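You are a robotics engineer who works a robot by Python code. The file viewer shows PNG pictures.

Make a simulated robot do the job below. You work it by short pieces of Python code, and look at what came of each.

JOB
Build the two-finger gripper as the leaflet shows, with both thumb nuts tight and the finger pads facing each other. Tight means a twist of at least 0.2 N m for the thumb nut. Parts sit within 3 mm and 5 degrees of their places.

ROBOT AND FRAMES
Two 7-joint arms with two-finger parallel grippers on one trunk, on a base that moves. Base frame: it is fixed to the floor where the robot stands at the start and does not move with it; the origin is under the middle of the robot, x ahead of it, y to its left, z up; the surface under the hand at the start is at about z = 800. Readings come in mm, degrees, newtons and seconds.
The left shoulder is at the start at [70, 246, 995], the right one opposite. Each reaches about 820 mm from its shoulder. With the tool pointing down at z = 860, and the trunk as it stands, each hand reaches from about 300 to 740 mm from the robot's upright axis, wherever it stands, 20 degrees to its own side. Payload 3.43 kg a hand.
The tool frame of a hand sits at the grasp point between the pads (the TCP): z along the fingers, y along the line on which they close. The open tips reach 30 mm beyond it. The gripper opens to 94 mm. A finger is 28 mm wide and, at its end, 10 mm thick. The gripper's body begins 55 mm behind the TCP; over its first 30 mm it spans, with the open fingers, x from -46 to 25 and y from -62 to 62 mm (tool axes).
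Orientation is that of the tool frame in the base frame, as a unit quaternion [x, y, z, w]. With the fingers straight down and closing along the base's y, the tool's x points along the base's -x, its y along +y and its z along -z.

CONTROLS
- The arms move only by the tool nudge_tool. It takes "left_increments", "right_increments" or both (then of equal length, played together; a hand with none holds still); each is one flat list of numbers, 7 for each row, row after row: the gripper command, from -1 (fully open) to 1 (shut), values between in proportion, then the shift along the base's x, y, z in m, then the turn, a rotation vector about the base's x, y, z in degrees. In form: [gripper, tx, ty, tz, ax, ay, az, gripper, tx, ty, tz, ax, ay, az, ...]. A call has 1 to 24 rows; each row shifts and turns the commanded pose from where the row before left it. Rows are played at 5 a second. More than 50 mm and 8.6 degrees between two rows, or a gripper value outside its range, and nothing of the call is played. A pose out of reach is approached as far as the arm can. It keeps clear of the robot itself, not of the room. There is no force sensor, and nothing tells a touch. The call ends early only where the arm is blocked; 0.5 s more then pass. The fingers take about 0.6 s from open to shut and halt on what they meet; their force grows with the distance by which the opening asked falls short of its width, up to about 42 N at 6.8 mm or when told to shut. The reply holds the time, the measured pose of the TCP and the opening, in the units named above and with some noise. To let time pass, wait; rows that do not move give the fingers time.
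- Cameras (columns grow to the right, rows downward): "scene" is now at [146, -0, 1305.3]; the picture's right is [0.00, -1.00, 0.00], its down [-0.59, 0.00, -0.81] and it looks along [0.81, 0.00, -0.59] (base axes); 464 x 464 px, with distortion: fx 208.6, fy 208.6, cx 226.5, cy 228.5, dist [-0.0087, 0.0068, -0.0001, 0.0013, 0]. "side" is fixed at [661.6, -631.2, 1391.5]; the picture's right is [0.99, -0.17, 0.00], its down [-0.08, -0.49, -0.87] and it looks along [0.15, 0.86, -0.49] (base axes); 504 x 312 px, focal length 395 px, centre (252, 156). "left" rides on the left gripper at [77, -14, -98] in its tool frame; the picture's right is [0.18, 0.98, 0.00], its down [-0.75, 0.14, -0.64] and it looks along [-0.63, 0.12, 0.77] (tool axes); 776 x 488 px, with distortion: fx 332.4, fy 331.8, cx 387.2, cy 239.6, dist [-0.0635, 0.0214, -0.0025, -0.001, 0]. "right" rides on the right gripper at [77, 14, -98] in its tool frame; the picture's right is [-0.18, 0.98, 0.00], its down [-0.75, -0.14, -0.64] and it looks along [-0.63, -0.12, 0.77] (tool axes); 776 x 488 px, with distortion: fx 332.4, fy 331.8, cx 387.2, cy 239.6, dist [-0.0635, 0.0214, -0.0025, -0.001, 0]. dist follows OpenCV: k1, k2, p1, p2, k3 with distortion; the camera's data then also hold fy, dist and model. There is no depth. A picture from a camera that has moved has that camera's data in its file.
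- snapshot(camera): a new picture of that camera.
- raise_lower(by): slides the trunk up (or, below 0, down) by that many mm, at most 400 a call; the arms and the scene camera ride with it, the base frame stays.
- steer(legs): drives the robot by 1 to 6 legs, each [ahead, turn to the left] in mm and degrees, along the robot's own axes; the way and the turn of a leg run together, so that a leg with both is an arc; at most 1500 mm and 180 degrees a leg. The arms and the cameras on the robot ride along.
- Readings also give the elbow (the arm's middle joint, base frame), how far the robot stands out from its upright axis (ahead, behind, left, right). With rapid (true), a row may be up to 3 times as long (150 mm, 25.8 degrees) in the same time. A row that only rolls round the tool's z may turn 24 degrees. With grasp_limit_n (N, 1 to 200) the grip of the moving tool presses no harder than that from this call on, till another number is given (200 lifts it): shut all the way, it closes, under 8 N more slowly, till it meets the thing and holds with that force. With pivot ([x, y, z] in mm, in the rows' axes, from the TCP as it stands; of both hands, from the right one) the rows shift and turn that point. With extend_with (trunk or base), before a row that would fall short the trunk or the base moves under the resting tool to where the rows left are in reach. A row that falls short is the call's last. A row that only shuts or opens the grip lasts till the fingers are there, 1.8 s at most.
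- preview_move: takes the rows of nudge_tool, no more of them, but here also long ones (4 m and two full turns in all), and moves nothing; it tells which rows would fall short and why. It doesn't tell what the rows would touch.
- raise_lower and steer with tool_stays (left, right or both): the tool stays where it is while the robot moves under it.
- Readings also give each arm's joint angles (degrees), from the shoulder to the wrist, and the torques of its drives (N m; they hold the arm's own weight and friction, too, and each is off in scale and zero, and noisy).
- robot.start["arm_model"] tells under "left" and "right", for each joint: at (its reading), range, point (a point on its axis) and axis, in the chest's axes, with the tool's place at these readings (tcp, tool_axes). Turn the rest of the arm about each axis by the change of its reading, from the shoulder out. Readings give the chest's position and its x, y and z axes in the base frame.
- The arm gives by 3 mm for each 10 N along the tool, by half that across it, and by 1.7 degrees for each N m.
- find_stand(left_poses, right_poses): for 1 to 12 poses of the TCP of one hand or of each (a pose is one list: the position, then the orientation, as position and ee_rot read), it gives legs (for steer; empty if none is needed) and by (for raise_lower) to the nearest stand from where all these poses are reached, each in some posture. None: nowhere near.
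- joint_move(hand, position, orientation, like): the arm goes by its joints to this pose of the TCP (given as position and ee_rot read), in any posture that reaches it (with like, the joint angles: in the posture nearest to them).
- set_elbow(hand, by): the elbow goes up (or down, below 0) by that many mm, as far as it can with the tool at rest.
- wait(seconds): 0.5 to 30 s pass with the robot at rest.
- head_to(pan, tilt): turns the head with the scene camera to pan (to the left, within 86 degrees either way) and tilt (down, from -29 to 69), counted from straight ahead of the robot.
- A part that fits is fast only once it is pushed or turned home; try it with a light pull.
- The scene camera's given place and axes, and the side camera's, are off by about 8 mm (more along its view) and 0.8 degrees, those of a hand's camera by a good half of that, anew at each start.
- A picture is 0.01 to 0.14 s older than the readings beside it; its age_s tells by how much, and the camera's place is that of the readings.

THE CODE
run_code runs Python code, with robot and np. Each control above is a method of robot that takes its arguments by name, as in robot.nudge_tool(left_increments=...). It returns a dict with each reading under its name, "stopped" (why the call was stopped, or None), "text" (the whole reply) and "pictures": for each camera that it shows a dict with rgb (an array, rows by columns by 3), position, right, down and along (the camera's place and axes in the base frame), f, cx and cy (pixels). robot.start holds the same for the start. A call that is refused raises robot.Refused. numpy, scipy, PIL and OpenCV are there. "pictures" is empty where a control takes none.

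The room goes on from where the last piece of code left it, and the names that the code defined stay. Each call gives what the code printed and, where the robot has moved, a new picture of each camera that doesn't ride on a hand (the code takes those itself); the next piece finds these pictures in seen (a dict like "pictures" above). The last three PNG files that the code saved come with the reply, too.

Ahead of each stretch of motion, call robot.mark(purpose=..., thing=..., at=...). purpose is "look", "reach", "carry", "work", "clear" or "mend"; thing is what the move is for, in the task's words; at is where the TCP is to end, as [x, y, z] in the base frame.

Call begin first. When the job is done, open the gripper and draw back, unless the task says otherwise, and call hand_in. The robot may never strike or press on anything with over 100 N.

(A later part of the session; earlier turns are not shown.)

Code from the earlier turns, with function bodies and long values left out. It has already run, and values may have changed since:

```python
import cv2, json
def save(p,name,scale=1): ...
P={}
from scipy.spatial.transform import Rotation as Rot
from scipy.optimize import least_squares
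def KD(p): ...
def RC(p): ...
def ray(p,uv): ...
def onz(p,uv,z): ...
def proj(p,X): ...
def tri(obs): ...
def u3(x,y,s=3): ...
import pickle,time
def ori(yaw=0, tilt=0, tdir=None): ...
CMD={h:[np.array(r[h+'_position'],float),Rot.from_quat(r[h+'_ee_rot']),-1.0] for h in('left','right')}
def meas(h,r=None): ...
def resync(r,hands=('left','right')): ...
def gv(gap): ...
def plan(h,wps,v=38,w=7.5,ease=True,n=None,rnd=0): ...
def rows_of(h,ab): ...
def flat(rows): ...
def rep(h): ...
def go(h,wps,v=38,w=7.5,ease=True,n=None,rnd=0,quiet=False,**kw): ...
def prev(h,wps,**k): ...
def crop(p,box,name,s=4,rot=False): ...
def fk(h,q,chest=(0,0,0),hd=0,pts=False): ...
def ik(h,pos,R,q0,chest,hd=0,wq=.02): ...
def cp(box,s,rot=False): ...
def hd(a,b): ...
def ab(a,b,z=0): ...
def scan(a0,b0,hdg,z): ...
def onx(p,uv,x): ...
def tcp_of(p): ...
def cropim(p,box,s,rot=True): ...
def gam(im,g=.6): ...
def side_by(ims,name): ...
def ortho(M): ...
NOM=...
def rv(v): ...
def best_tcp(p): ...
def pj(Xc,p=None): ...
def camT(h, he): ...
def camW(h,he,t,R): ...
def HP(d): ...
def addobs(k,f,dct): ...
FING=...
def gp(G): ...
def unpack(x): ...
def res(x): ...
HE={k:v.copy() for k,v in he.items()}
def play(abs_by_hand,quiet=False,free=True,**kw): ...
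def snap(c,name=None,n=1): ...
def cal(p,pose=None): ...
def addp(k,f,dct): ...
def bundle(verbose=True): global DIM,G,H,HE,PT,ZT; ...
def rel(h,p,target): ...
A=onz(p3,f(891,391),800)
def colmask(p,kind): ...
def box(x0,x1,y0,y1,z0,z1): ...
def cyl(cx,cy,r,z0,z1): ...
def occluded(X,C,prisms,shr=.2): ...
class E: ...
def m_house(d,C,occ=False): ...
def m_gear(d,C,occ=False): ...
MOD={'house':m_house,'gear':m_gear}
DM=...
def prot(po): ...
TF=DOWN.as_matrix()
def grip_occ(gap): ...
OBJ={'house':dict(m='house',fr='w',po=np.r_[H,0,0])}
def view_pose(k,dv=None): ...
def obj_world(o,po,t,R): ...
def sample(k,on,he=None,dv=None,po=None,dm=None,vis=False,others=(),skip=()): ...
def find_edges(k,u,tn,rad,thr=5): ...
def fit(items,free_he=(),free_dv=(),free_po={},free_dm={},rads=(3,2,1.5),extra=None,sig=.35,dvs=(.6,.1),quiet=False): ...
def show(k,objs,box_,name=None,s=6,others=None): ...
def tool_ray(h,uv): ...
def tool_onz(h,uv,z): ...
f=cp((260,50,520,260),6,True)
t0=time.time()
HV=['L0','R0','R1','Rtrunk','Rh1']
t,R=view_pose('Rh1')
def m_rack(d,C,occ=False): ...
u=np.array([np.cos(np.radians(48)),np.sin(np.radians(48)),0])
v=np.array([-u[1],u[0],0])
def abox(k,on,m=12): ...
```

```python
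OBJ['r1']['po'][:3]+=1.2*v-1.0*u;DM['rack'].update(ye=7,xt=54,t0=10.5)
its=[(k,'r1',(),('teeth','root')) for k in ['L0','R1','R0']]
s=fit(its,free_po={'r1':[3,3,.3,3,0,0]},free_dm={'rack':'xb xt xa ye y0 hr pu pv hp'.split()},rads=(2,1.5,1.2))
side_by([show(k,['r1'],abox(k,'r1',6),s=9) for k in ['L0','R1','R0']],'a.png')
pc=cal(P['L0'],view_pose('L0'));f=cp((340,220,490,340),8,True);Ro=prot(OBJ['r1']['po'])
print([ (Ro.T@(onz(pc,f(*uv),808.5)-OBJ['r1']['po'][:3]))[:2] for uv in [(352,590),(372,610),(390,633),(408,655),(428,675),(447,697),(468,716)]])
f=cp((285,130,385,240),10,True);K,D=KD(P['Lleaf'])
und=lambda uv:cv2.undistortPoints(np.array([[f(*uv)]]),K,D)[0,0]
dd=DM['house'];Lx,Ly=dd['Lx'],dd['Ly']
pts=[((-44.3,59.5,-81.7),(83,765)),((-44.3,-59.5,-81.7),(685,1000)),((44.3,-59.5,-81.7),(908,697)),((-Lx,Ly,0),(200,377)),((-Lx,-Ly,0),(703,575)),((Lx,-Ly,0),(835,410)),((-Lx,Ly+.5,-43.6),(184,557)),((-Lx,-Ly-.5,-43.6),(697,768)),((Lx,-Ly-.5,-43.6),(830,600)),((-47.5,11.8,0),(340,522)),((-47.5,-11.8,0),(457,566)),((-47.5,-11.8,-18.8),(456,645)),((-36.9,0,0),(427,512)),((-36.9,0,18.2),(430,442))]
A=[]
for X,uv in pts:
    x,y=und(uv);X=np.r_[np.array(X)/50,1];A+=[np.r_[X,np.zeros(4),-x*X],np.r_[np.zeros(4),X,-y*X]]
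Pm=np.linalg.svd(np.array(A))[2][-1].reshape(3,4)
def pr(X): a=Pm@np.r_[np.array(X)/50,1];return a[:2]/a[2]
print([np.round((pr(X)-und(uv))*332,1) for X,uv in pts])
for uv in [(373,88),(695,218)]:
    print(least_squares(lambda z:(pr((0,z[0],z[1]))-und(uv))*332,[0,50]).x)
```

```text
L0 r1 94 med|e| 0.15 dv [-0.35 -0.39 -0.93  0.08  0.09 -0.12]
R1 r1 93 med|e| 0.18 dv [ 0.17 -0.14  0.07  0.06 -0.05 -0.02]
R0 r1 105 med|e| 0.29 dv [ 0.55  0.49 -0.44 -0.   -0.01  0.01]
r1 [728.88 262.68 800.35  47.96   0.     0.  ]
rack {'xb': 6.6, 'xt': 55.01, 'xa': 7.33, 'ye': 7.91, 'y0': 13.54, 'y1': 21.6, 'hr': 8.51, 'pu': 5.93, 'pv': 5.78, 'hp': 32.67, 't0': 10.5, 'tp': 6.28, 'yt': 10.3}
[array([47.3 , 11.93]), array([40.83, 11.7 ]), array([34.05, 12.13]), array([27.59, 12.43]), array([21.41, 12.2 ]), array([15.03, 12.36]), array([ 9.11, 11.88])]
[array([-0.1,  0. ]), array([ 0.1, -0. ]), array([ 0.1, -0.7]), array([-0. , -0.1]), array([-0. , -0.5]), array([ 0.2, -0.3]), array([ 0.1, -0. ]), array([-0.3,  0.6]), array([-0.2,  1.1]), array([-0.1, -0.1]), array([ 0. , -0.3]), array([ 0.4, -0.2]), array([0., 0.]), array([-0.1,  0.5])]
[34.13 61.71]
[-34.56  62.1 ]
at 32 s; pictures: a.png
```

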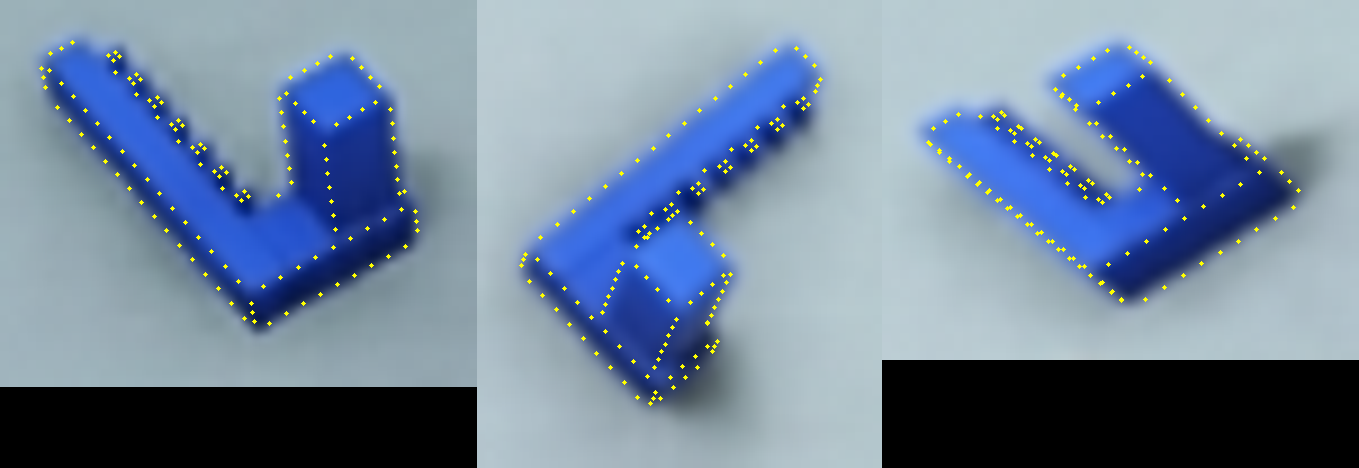

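```python
def held_world(k,on):
    t,R=view_pose(k);return obj_world(OBJ[on],OBJ[on]['po'],t,R)
def track(k,objs,prev_k=None,**kw):
    # pose of the hand in this view from the housing's edges
    if prev_k is not None and 'dv' not in P[k]:
        P[k]['bt']=best_tcp(P[k])
    return fit([(k,'house',objs)],free_dv=[k],rads=kw.pop('rads',(4,2,1.5)),dvs=(1.5,.15),**kw)
Hc=OBJ['house']['po'][:3]
Rg,tg_=held_world('Rh1','gearH')
d=Hc+[0,0,2+10]-tg_;print(d)
go('right',[(CMD['right'][0]+d,ori(7),None)],v=10)
snap('right','Rh2',6);track('Rh2',('gearH',))
fit([('Rh2','gearH')],free_po={'gearH':[2,2,0,5,0,0]},rads=(2,1.5))
Rg,tg_=held_world('Rh2','gearH');print('gear-pin',tg_-Hc,view_pose('Rh2')[0]-CMD['right'][0])
show('Rh2',['house','gearH'],(240,70,540,290),'a.png',5)
```

```text
[  0.89   0.13 -22.31]
right t 33.2 pos [546.1 141.9 921.4] err [-1.09  0.47 -1.29] rerr [-0.46  0.09 -0.23] gap 25.7 
   q [144.2, 14.4, 35.0, 137.6, -51.8, -40.4, 100.3] tq [9.96, 1.55, 2.35, -3.42, 0.17, -0.06, -0.15] elb [546.9, -60.5, 1382.9]
Rh2 house 204 med|e| 0.19 dv [-1.03 -0.7   1.29  0.07  0.13 -0.03]
Rh2 gearH 80 med|e| 0.08 dv [-1.03 -0.7   1.29  0.07  0.13 -0.03]
gearH [ -0.25   0.12 -22.3   14.86   0.     0.  ]
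gear-pin [ 0.65  0.11 12.19] [-1.79 -0.08  0.09]
at 33 s; pictures: scene, side, a.png
```

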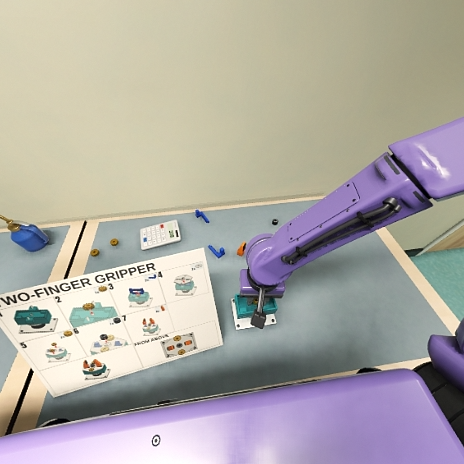

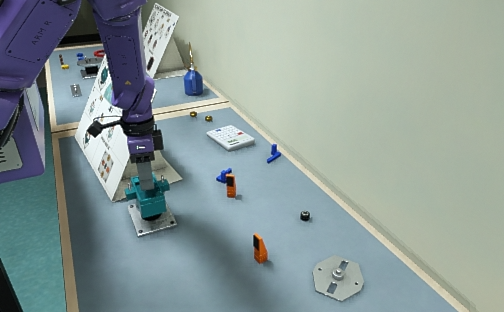

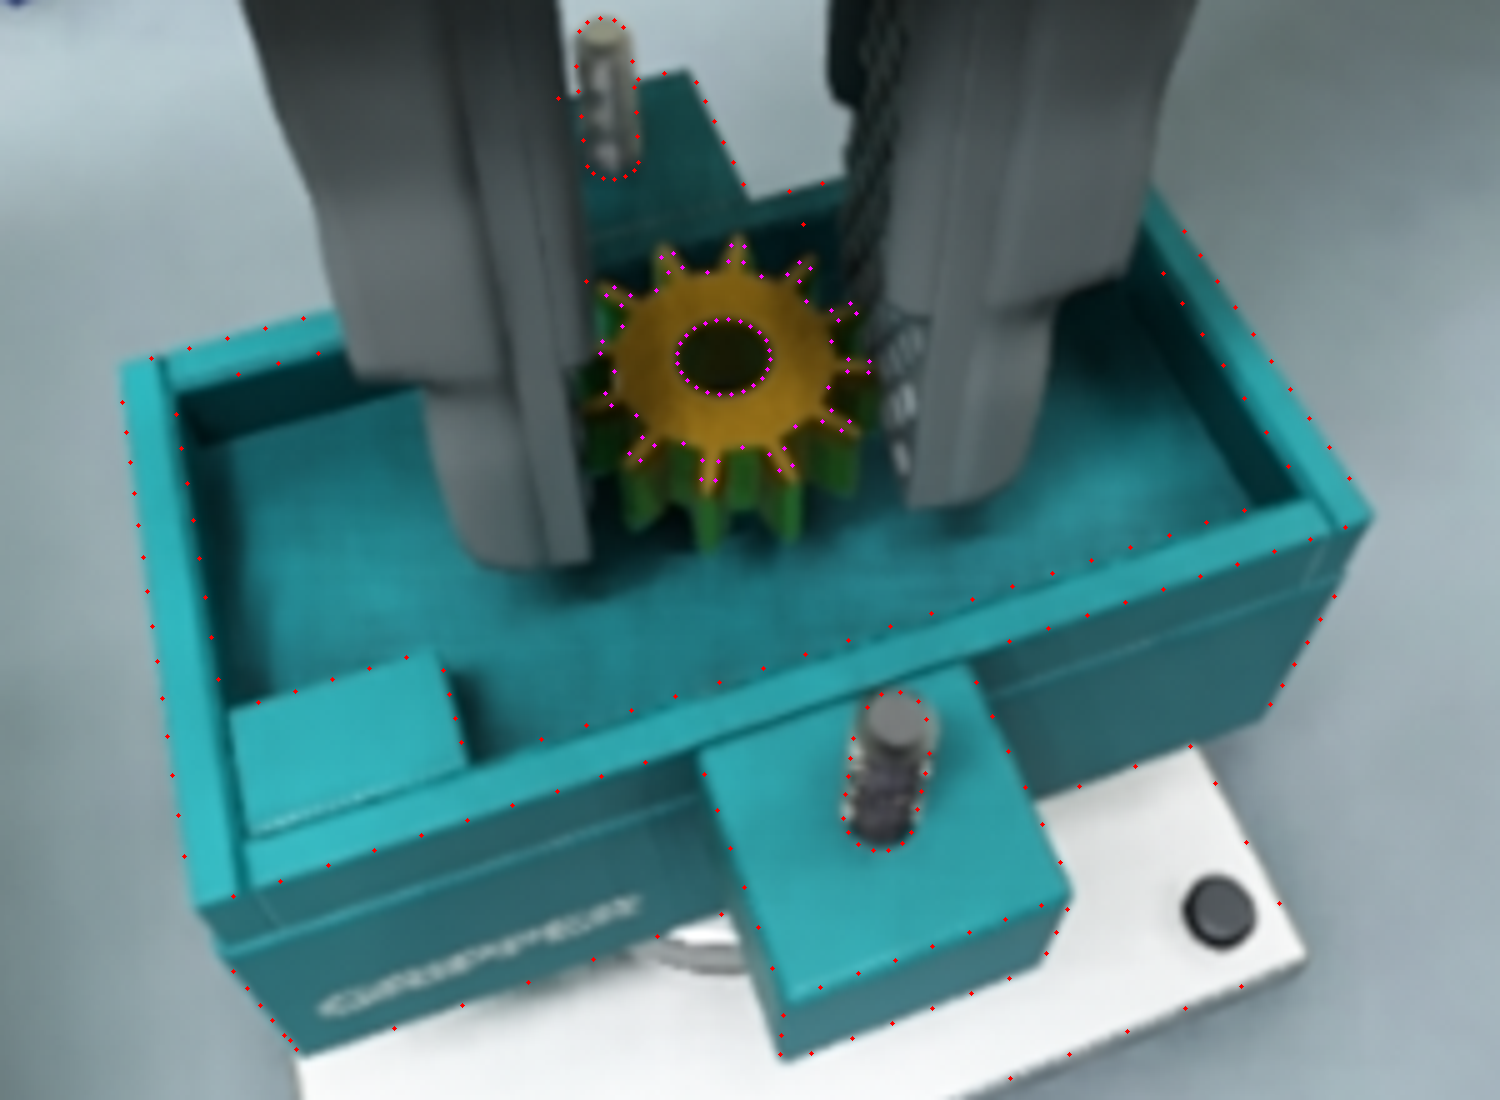

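```python
c0=CMD['right'][0].copy()
go('right',[(c0+[-.55,-.1,-1.5],None,None),(c0+[-.55,-.1,-12.6],None,None)],v=3.2)
snap('right','Rh3',6);track('Rh3',('gearH',))
fit([('Rh3','gearH')],free_po={'gearH':[2,2,0,5,0,0]},rads=(2,1.5))
Rg,tg_=held_world('Rh3','gearH');print('gear-pin',tg_-Hc,view_pose('Rh3')[0]-CMD['right'][0])
show('Rh3',['house','gearH'],(240,70,540,290),'a.png',5)
```

```text
right t 34.5 pos [546.1 142.  910.9] err [-0.54  0.67  0.81] rerr [-0.46  0.09 -0.23] gap 25.7 
   q [142.8, 12.2, 34.1, 137.2, -54.3, -37.6, 101.3] tq [10.11, 1.7, 1.92, -3.18, 0.03, 0.15, -0.15] elb [551.5, -47.5, 1376.6]
Rh3 house 205 med|e| 0.2 dv [-1.26 -0.26  0.78  0.11  0.1  -0.04]
Rh3 gearH 80 med|e| 0.16 dv [-1.26 -0.26  0.78  0.11  0.1  -0.04]
gearH [ -0.24   0.13 -22.3   14.9    0.     0.  ]
gear-pin [0.01 0.23 0.57] [-1.89  0.14  1.07]
at 35 s; pictures: scene, side, a.png
```

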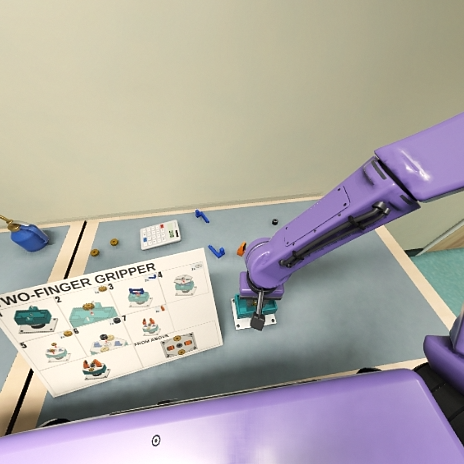

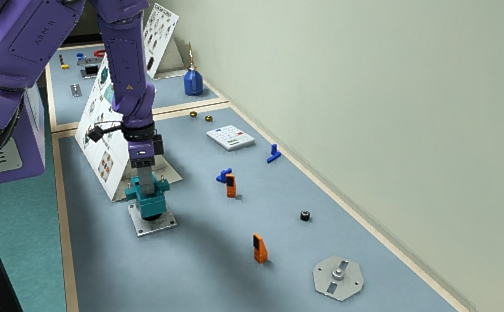

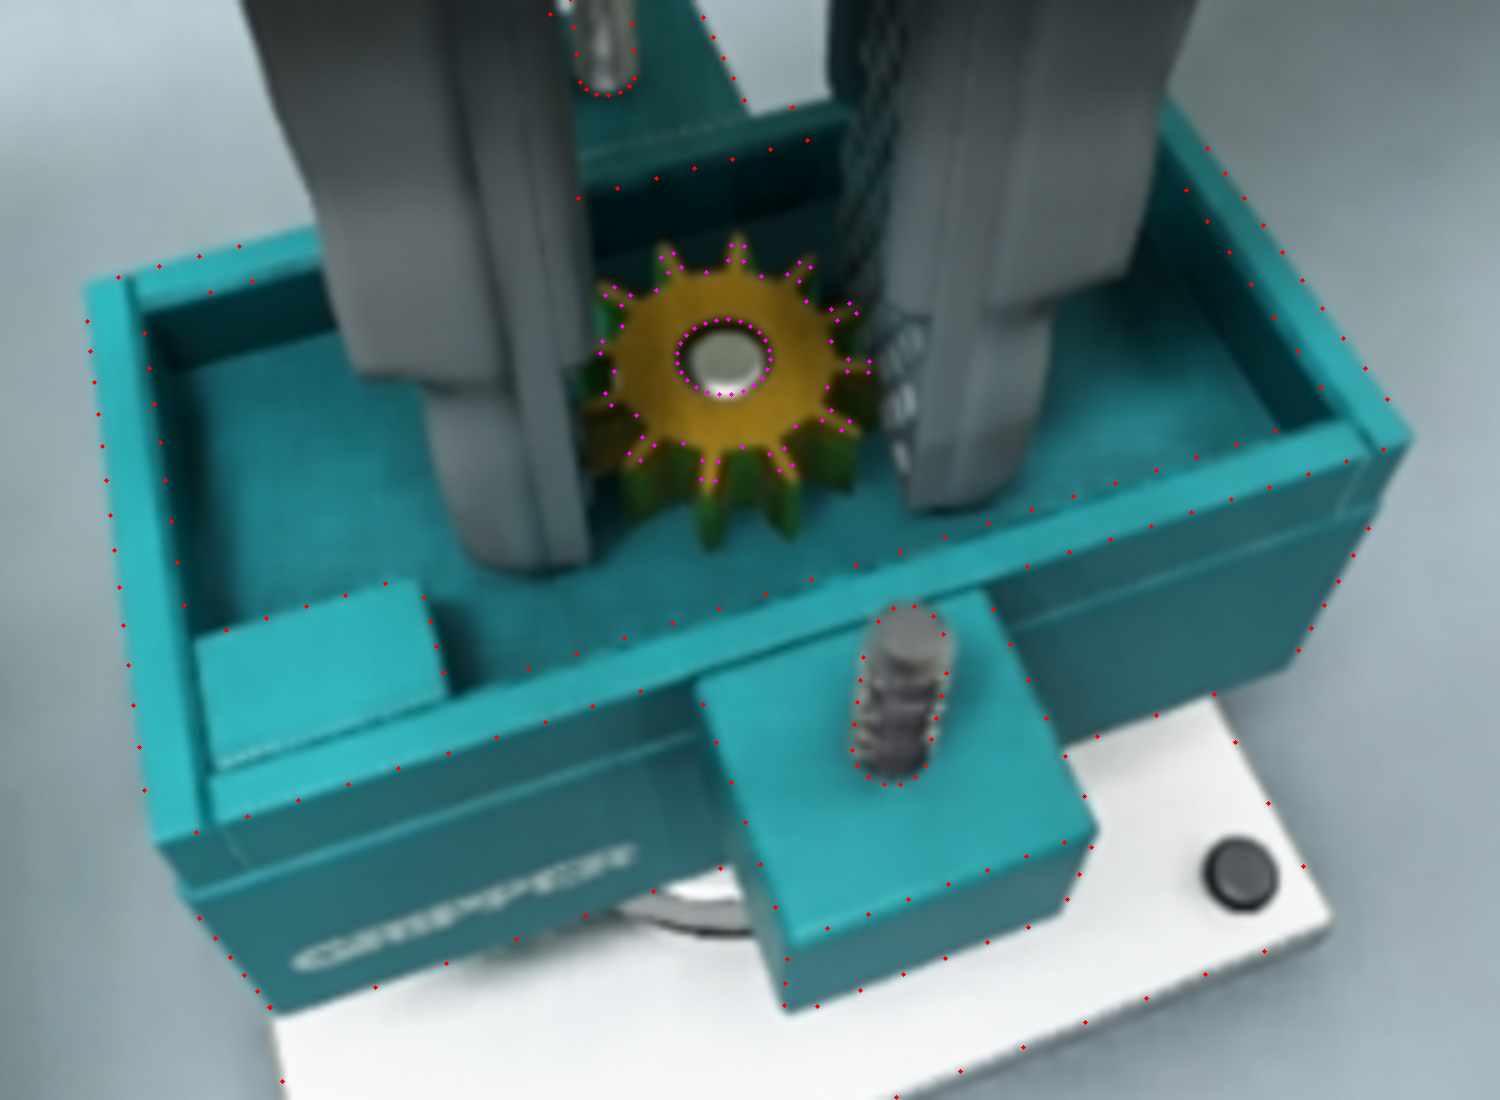

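```python
c0=CMD['right'][0].copy()
go('right',[(c0+[0,0,-2.5],None,None)],v=3.2)
snap('right','Rh4',6);track('Rh4',('gearH',))
fit([('Rh4','gearH')],free_po={'gearH':[2,2,0,5,0,0]},rads=(2,1.5))
Rg,tg_=held_world('Rh4','gearH');print('gear-pin',tg_-Hc,view_pose('Rh4')[0]-CMD['right'][0])
side_by([cropim(P[k],(340,160,440,260),7) for k in('Rh3','Rh4')],'a.png')
```

```text
right t 35.1 pos [546.8 141.2 911.8] err [ 0.16 -0.13  4.21] rerr [-0.35  0.09 -0.23] gap 25.7 
   q [142.7, 12.0, 33.9, 137.1, -54.5, -37.3, 101.3] tq [7.88, 1.82, 1.5, -2.43, 0.24, 0.18, -0.24] elb [550.6, -48.0, 1376.9]
Rh4 house 205 med|e| 0.19 dv [-1.75  0.76 -0.33  0.13  0.08 -0.06]
Rh4 gearH 80 med|e| 0.21 dv [-1.75  0.76 -0.33  0.13  0.08 -0.06]
gearH [ -0.17   0.13 -22.3   14.89   0.     0.  ]
gear-pin [ 0.04  0.19 -0.1 ] [-1.96  0.05  2.9 ]
at 35 s; pictures: scene, side, a.png
```

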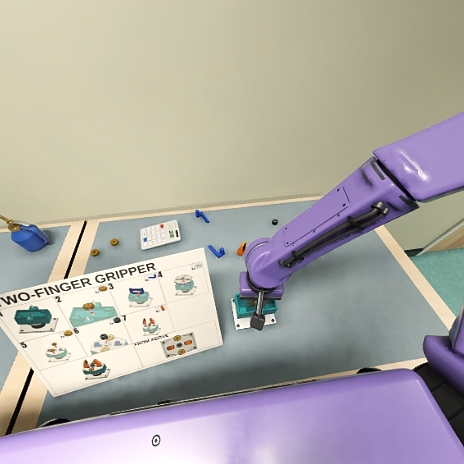

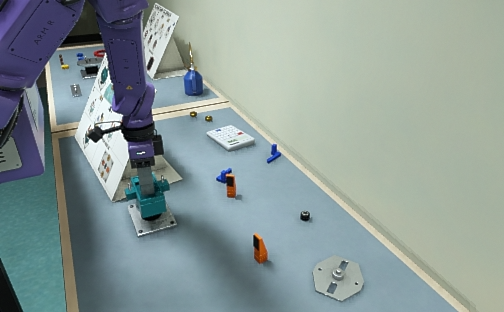

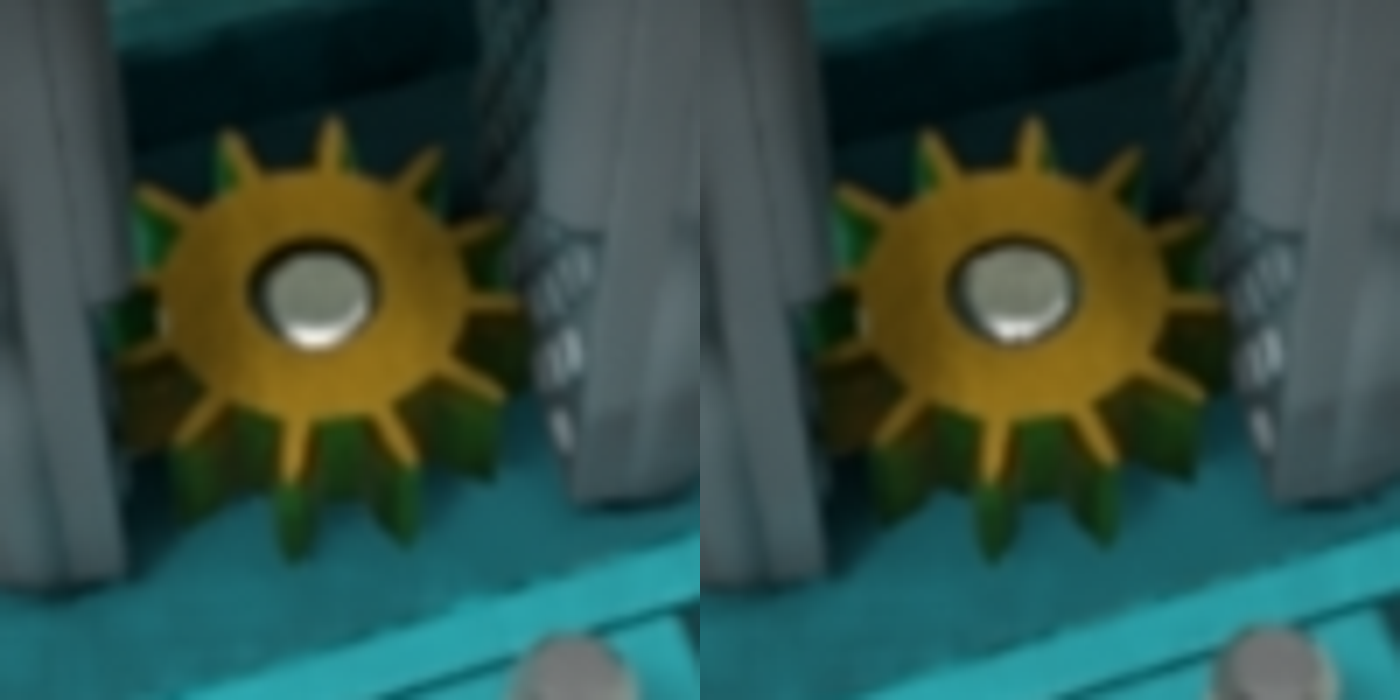

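```python
f=cp((0,0,776,488),2,True)
cv=lambda k:cal(P[k],view_pose(k))
TR=tri([(cv('R1'),f(701,385)),(cv('Lup'),f(1186,770)),(cv('Lleaf'),f(1324,408))]);TL=tri([(cv('Lup'),f(247,699)),(cv('Lleaf'),f(160,298))])
BR=onz(cv('R1'),f(530,688),801);BK=onz(cv('R1'),f(783,640),801);print(TR,TL,BR,BK)
TR=TR[0];dl=TL[0]-TR;dl[2]=0
LEAF=[]
for s_ in np.linspace(0,1,44):
    for t_ in np.linspace(0,1,31):
        LEAF.append(BR+t_*(TR-BR)+s_*dl)
    for t_ in np.linspace(0,1,20): LEAF.append(BK+t_*(BR+.7*(TR-BR)-BK)+s_*dl)
from scipy.spatial import cKDTree
LT=cKDTree(np.array(LEAF))
def hand_spheres(h,gap=60):
    sy=1 if h=='right' else -1
    S=[(88,sy*14,-108,30),(60,sy*10,-125,15),(80,sy*12,-140,12),(0,0,-130,48),(0,0,-190,62),(-30,0,-80,30)]
    for y in(-42,0,42): S+=[(0,y,-72,34),(0,y*.9,-98,34)]
    for s in(1,-1): S+=[(0,s*(gap/2+8),z,17) for z in(15,-10,-35)]
    return np.array(S,float)
def clear(h,abs_):
    m=[]
    for p,R,g in abs_:
        S=hand_spheres(h,47*(1-g));m.append((LT.query(p+R.apply(S[:,:3]))[0]-S[:,3]).min())
    return np.round(m).astype(int)
c0=CMD['right'][0].copy();r1=OBJ['r1']['po'][:3]
wps=[(c0+[0,0,45],None,gv(34)),((690,165,950),ori(5),gv(34)),((738,240,920),ori(-15),gv(36)),((r1[0]+1.5,r1[1],878),ori(-42),gv(36))]
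print(clear('right',plan('right',wps,rnd=.8)));prev('right',wps)
```

```text
(array([ 582.09,  275.41, 1064.17]), array([0.1 , 0.57, 0.49])) (array([ 413.77,  660.8 , 1064.57]), array([0.43, 0.43])) [443.15 218.48 801.  ] [619.56 291.95 801.  ]
[43 45 47 59 76 64 44 41 54 67 80 88 87]
every row is in reach
at 35 s; pictures: scene, side
```

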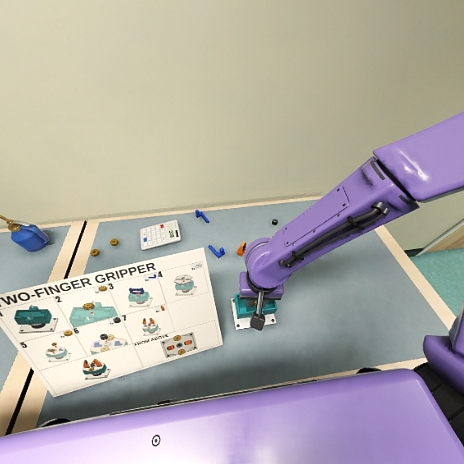

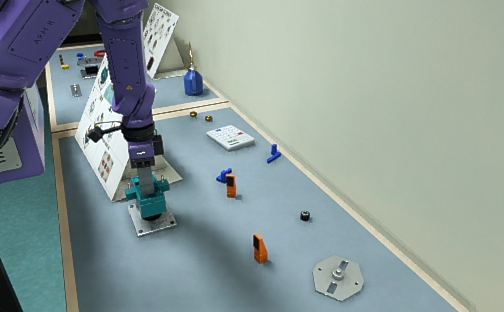

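```python
robot.mark(purpose="clear",thing="pinion",at=[float(x) for x in c0+[0,0,45]])
go('right',[(None,None,gv(34))],n=1,quiet=True)
snap('right','Rh5',3)
robot.mark(purpose="reach",thing="first rack",at=[float(r1[0]),float(r1[1]),843.])
go('right',wps,rnd=.8,v=34)
p=snap('right','Rr1',6);crop(p,(0,0,776,488),'a.png',2,True)
OBJ['r1m']=dict(OBJ['r1']);show('Rr1',['r1'],abox('Rr1','r1',20),'b.png',8)
```

```text
right t 38.8 pos [729.7 262.8 878.1] err [-0.68  0.12  0.1 ] rerr [-0.26 -0.02 -0.09] gap 36.1 
   q [119.7, -3.7, 30.8, 83.9, -22.3, -53.0, 118.3] tq [16.97, 2.77, 2.16, -5.53, 0.05, 0.07, -0.2] elb [593.9, 45.5, 1289.1]
at 39 s; pictures: scene, side, a.png, b.png
```

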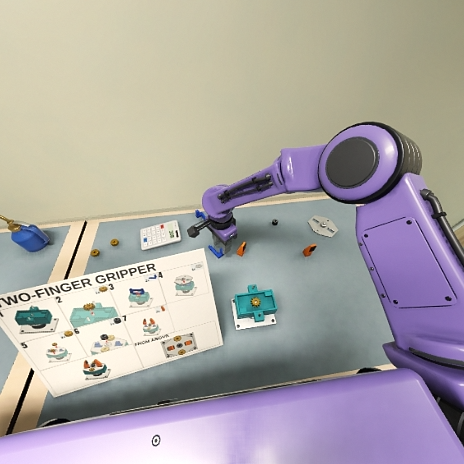

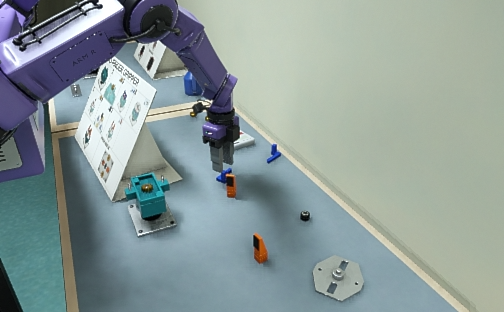

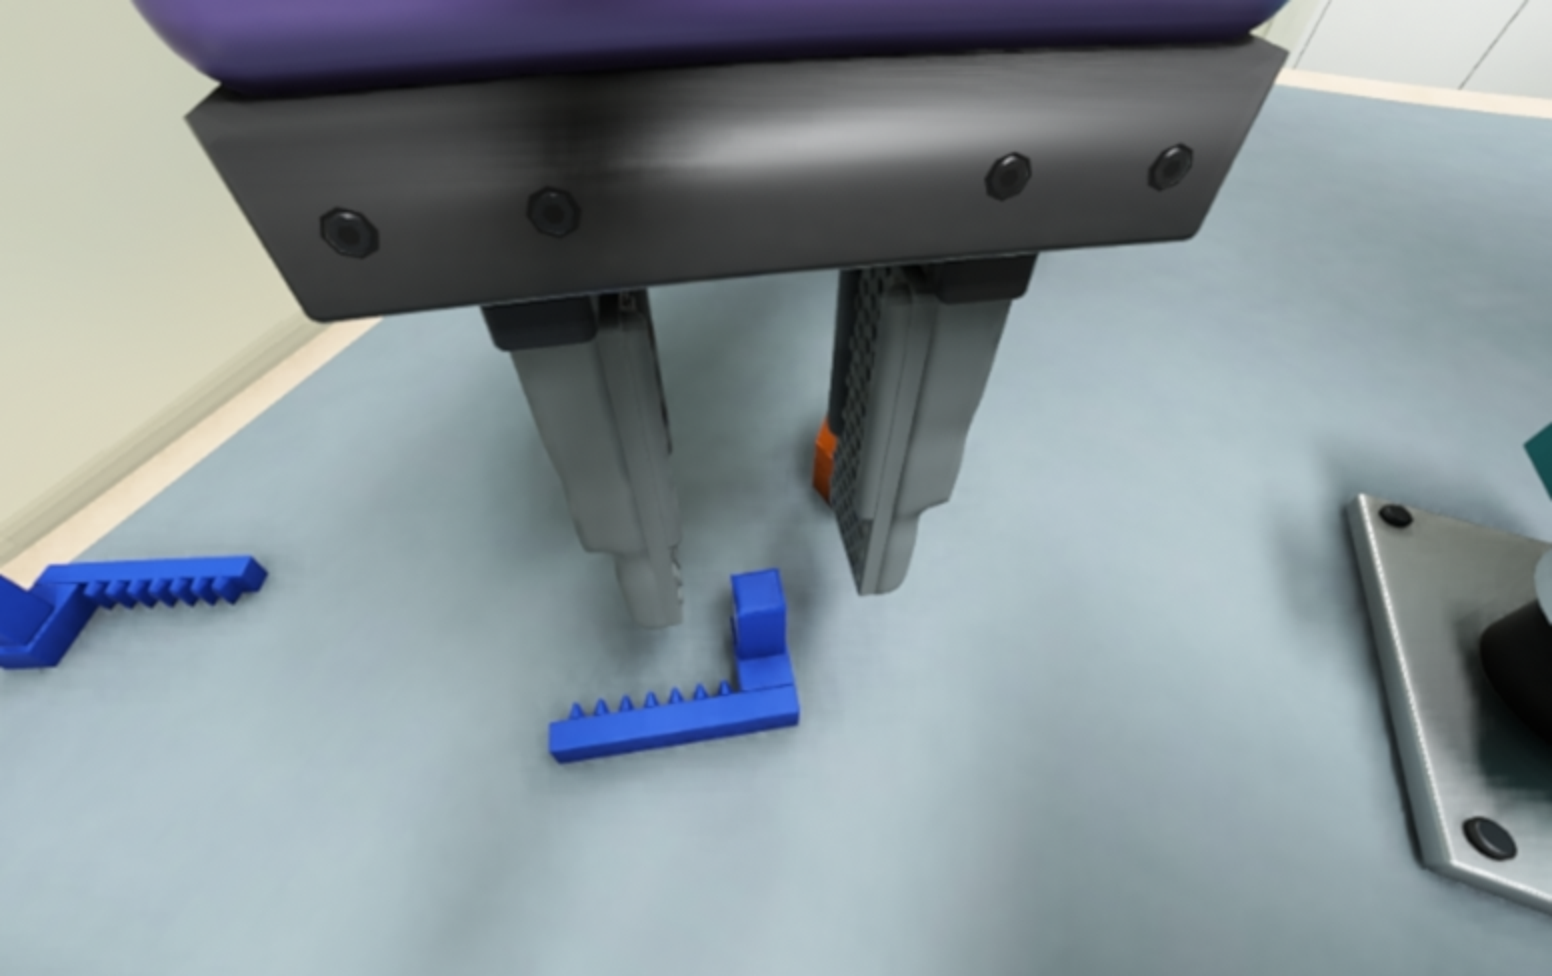

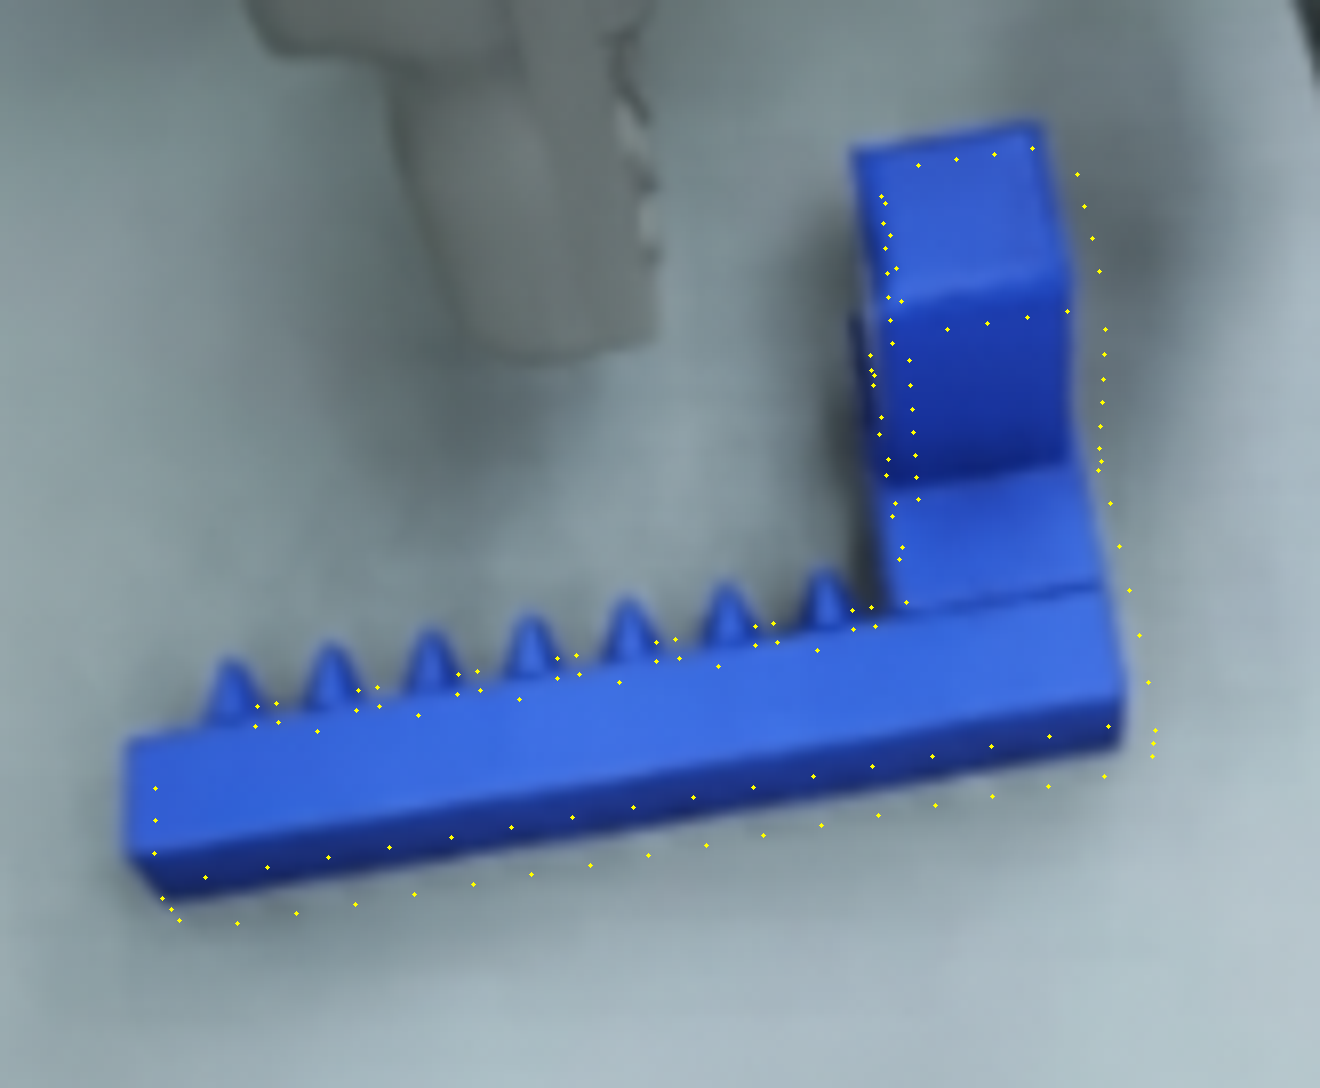

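```python
def m_rack(d,C,occ=False):
    xb,xt,xa,ye,y0,y1,hr,pu,pv,hp,t0,tp,yt=[d[k] for k in 'xb xt xa ye y0 y1 hr pu pv hp t0 tp yt'.split()]
    if occ: return [box(-xb,xt,y0,y1,0,hr),box(-xb,xa,-ye,y1,0,hr),box(-pu,pu,-pv,pv,hr-1,hp-.6)]+[(np.array([[t0+tp*k-1.9,y0+.3],[t0+tp*k-.5,yt],[t0+tp*k+.5,yt],[t0+tp*k+1.9,y0+.3]]),0,hr) for k in range(7)]
    e=E(C)
    for z,l in((hr,'top'),(0,'bot')):
        e.seg((-xb,y1,z),(xt,y1,z),16,.05,l);e.seg((xt,y0,z),(xt,y1,z),3,.25,l);e.seg((-xb,-ye,z),(-xb,y1,z),9,.08,l);e.seg((-xb,-ye,z),(xa,-ye,z),4,.2,l);e.seg((xa,-ye,z),(xa,yt,z),5,.15,l)
    for x,y in((-xb,y1),(xt,y1),(xt,y0),(-xb,-ye),(xa,-ye)): e.seg((x,y,0),(x,y,hr),3,.25,'vert')
    for s in(1,-1):
        e.seg((s*(pu-.3),-pv,hp),(s*(pu-.3),pv,hp),4,.2,'ptop');e.seg((-pu,s*(pv-.3),hp),(pu,s*(pv-.3),hp),4,.2,'ptop')
        for t in(1,-1): e.seg((s*pu,t*pv,hr),(s*pu,t*pv,hp),7,.12,'post')
    for k in range(7):
        x=t0+tp*k
        for s in(1,-1): e.seg((x+s*1.8,y0,hr),(x+s*.55,yt,hr),2,.3,'teeth')
        if k<6: e.seg((x+2,y0,hr),(x+4.3,y0,hr),1,l='root')
    return e
MOD['rack']=m_rack
COFF={'right':np.array([-.6,0,-.5]),'left':np.zeros(3)}
def best_tcp(p):
    h=p['cam'];t,R=tcp_of(p);Rc,C=RC(p);Rn,Cn=NOM[h]
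    R2=Rot.from_matrix(Rc.T@Rn);Rs=[R,R2];ts=[t,C-R2.apply(Cn)]
    if 'cmd0' in p and not p.get('loaded') and np.linalg.norm(p['cmd0'][0]-t)<3: ts+=[p['cmd0'][0]+COFF[h]]*2
    return np.mean(ts,0),Rot.from_quat([x.as_quat() for x in Rs]).mean().as_matrix()
for k in ['Rg1','Rg2','Rg4','Rg5','Rh1','Rh2','Rr1']:
    p=P[k];t,R=tcp_of(p);Rc,C=RC(p);R2=Rot.from_matrix(Rc.T@NOM['right'][0]);ca=np.array(p['rd']['chest axes'])
    pf,Rf=fk('right',p['rd']['right_joint angles'],np.array([218.2,161.9,1164.8]),15.55)
    c=p['cmd0'][0];print(k,t-c,C-R2.apply(NOM['right'][1])-c,pf-c,np.degrees((R*p['cmd0'][1].inv()).as_rotvec()),np.degrees((R2*p['cmd0'][1].inv()).as_rotvec()))
    old=view_pose(k);p['bt']=best_tcp(p);p['dv']=np.r_[old[0]-p['bt'][0],p.get('dv',np.zeros(6))[3:]]
DM['rack'].update(t0=10.8,yt=9.8)
P['Rr1']['dv']=np.r_[rv([0,0,48])@[-1.9,1.8,0],0,0,0]
fit([('Rr1','r1')],free_dv=['Rr1'],dvs=(3,.1),rads=(3,2))
HV=['L0','R0','R1','Rtrunk','Rh1','Rh2','Rr1']
its=[(k,'house',('gearH',) if k[:2]=='Rh' else ()) for k in HV]+[(k,'r1',(),('teeth','root')) for k in ['L0','R1','R0']]+[('Rr1','r1')]
t0=time.time()
s=fit(its,free_he=('right',),free_dv=HV,free_po={'house':[3,3,3,1,0,0],'r1':[3,3,1,2,0,0]},free_dm={'house':'Lx Ly Lyb ix iy hb lx ly sx sh px py pz'.split(),'rack':'xb xt xa ye y0 y1 hr pu pv hp t0 tp yt'.split()},rads=(2,1.3))
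print(time.time()-t0)
side_by([show('Rr1',['r1'],abox('Rr1','r1',10),None,6),show('Rr1',['house'],(0,0,120,260),None,3)],'a.png')
```

```text
Rg1 [ 0.37  0.1  -0.9 ] [-1.33 -0.62 -1.27] [ 0.14 -0.8  -1.01] [-0.27  0.31 -0.02] [-0.32  0.1  -0.04]
Rg2 [-0.34 -0.05 -0.27] [-2.63  1.03  0.56] [-0.34 -0.45 -0.7 ] [-0.34 -0.04  0.17] [-0.38 -0.18  0.26]
Rg4 [ 0.4  0.  -0.4] [-0.97 -0.45  0.32] [ 0.31 -1.34 -1.92] [-0.14 -0.22  0.09] [-0.08 -0.37  0.09]
Rg5 [-0.39 -0.27 -0.1 ] [-1.63 -0.73 -0.74] [ 0.4  -0.94 -1.23] [-0.13 -0.22  0.09] [-0.25 -0.17  0.03]
Rh1 [-1.6 -0.6 -0.9] [-2.77 -0.77 -0.97] [-0.54 -0.98  0.36] [-0.24  0.08 -0.22] [-0.19 -0.04 -0.22]
Rh2 [-1.09  0.47 -1.29] [-0.43  0.77 -1.12] [ 0.83 -0.97  0.77] [-0.46  0.09 -0.23] [-0.33  0.05 -0.31]
Rr1 [-0.68  0.12  0.1 ] [-0.31 -0.3   0.4 ] [-0.78 -1.02 -1.37] [-0.26 -0.02 -0.09] [-0.39 -0.09 -0.12]
Rr1 r1 131 med|e| 0.32 dv [-1.96 -0.44 -1.1   0.03 -0.06  0.18]
L0 house 281 med|e| 0.16 dv [-0.07 -0.28 -0.67  0.1  -0.02 -0.13]
R0 house 301 med|e| 0.24 dv [ 0.59  0.98  0.   -0.05  0.01 -0.1 ]
R1 house 301 med|e| 0.21 dv [ 0.79 -0.13  0.16  0.08 -0.07  0.01]
Rtrunk house 200 med|e| 0.23 dv [ 0.15 -0.46  0.45  0.02 -0.04  0.06]
Rh1 house 206 med|e| 0.14 dv [-0.37  0.29  0.59  0.02  0.06  0.01]
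Rh2 house 201 med|e| 0.19 dv [-0.41 -0.27  0.89  0.08  0.1  -0.01]
Rr1 house 21 med|e| 0.13 dv [-0.74 -0.15 -1.33 -0.06 -0.09  0.07]
L0 r1 95 med|e| 0.09 dv [-0.07 -0.28 -0.67  0.1  -0.02 -0.13]
R1 r1 90 med|e| 0.11 dv [ 0.79 -0.13  0.16  0.08 -0.07  0.01]
R0 r1 105 med|e| 0.14 dv [ 0.59  0.98  0.   -0.05  0.01 -0.1 ]
Rr1 r1 130 med|e| 0.18 dv [-0.74 -0.15 -1.33 -0.06 -0.09  0.07]
house [545.14 141.32 888.19  16.1    0.     0.  ]
r1 [730.3  262.89 800.11  47.59   0.     0.  ]
house {'Lx': 26.7, 'Ly': 51.86, 'Lyb': 52.38, 'ix': 22.16, 'iy': 47.21, 'hw': 10.24, 'hb': 43.67, 'bx': 11.04, 'by': 29.4, 'bh': 0.87, 'ly': 11.76, 'lx': 47.51, 'lh': 18.81, 'sx': 36.83, 'sh': 18.43, 'sr': 2.78, 'pr': 3.68, 'px': 44.25, 'py': 59.53, 'pz': 81.83, 'lz': -0.05}
rack {'xb': 6.88, 'xt': 54.62, 'xa': 6.89, 'ye': 7.86, 'y0': 14.36, 'y1': 21.9, 'hr': 8.75, 'pu': 6.1, 'pv': 5.87, 'hp': 32.42, 't0': 11.01, 'tp': 6.19, 'yt': 9.51}
right [ 6.57 -2.17  4.74  0.19  0.04 -0.42]
51.62335777282715
at 39 s; pictures: a.png
```

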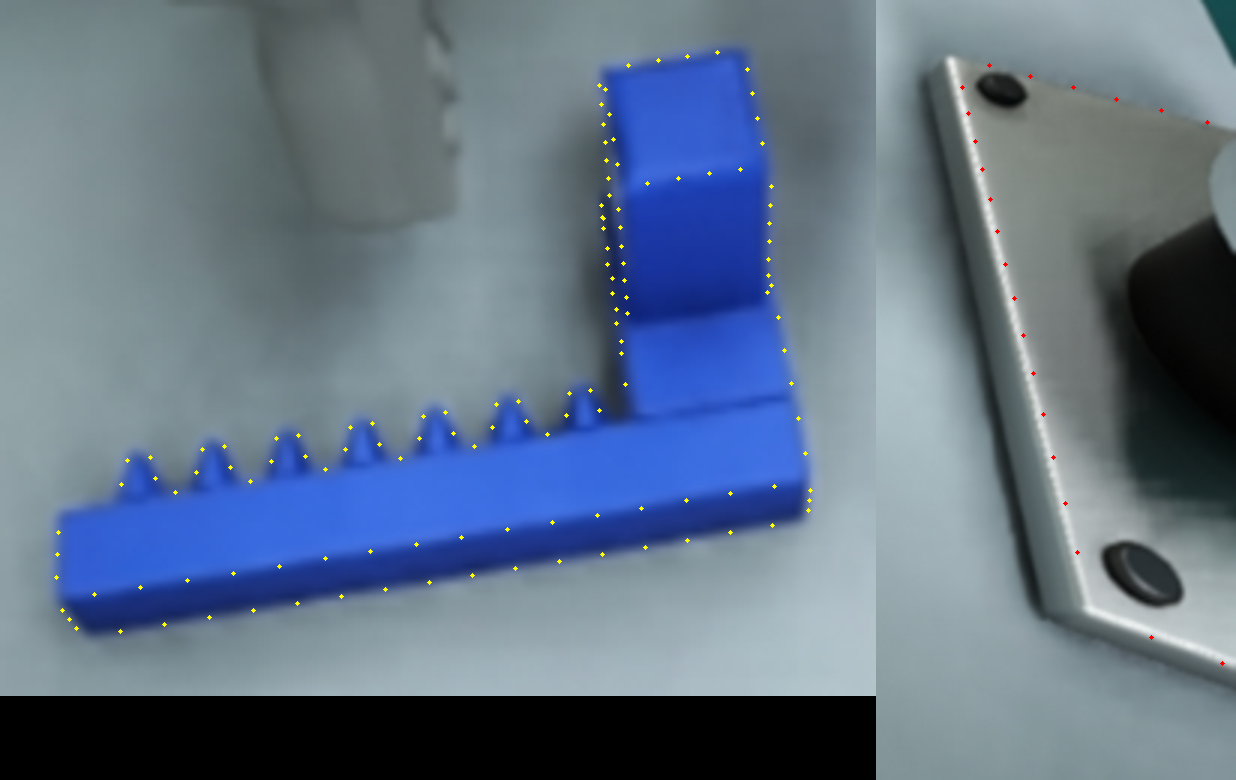

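```python
CMD['right'][1]=Rot.from_rotvec(np.radians(rv([0,0,-42])@[-.27,0.0,0]))*CMD['right'][1]
def to_hand(k,src,dst):
    t,R=view_pose(k);o=OBJ[src];Ro,to=obj_world(o,o['po'],t,R);Rh=R@TF
    M=Rh.T@Ro;yaw=np.degrees(np.arctan2(M[1,0],M[0,0]));rr=np.degrees(cv2.Rodrigues(rv([0,0,-yaw])@M)[0].ravel())
    OBJ[dst]=dict(o,fr='t',po=np.r_[Rh.T@(to-t),yaw,rr[:2]]);return OBJ[dst]['po']
def relv(h,k,target): return P[k]['cmd0'][0]+np.array(target,float)-view_pose(k)[0]
po=OBJ['r1']['po'];tg=relv('right','Rr1',(po[0],po[1],842.5))
go('right',[(tg,ori(po[3]-90),None)],v=11)
snap('right','Rr2',5);fit([('Rr2','r1')],free_dv=['Rr2'],dvs=(1.5,.1),rads=(4,2,1.3));print(to_hand('Rr2','r1','r1H'))
ok=abs(OBJ['r1H']['po'][0])<2 and abs(OBJ['r1H']['po'][1])<2 and colmask(P['Rr2'],'blue')[190:260,360:420].sum()>800
if ok:
    go('right',[(None,None,1)],n=1)
    snap('right','Rr3',5);fit([('Rr3','r1H')],free_po={'r1H':[2,2,.3,2,.5,.5]},rads=(4,2,1.3))
    show('Rr3',['r1H'],(340,100,560,290),'a.png',6)
else: crop(P['Rr2'],(0,0,776,488),'a.png',2,True)
```

```text
right t 40.2 pos [731.3 263.9 843.5] err [-0.29  0.82 -0.46] rerr [ 0.15  0.07 -0.15] gap 36.1 
   q [114.9, -4.6, 29.6, 81.2, -24.6, -49.9, 118.0] tq [16.87, 2.46, 2.0, -5.24, 0.01, 0.12, -0.22] elb [603.7, 51.0, 1260.8]
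Rr2 r1 122 med|e| 0.18 dv [ 0.19  0.12 -0.49 -0.01 -0.03  0.03]
[ -0.14  -1.11 -42.74  90.1   -0.06   0.07]
right t 40.8 pos [732.2 262.7 843.2] err [ 0.61 -0.38 -0.76] rerr [ 0.15  0.07 -0.15] gap 10.7 
   q [114.9, -4.5, 29.5, 81.3, -24.6, -49.9, 118.0] tq [17.29, 3.25, 2.22, -5.13, 0.09, -0.04, -0.2] elb [605.8, 54.4, 1259.9]
Rr3 r1H 62 med|e| 0.11 dv None
r1H [ -0.31  -1.57 -42.73  90.33   0.24  -0.44]
at 41 s; pictures: scene, side, a.png
```

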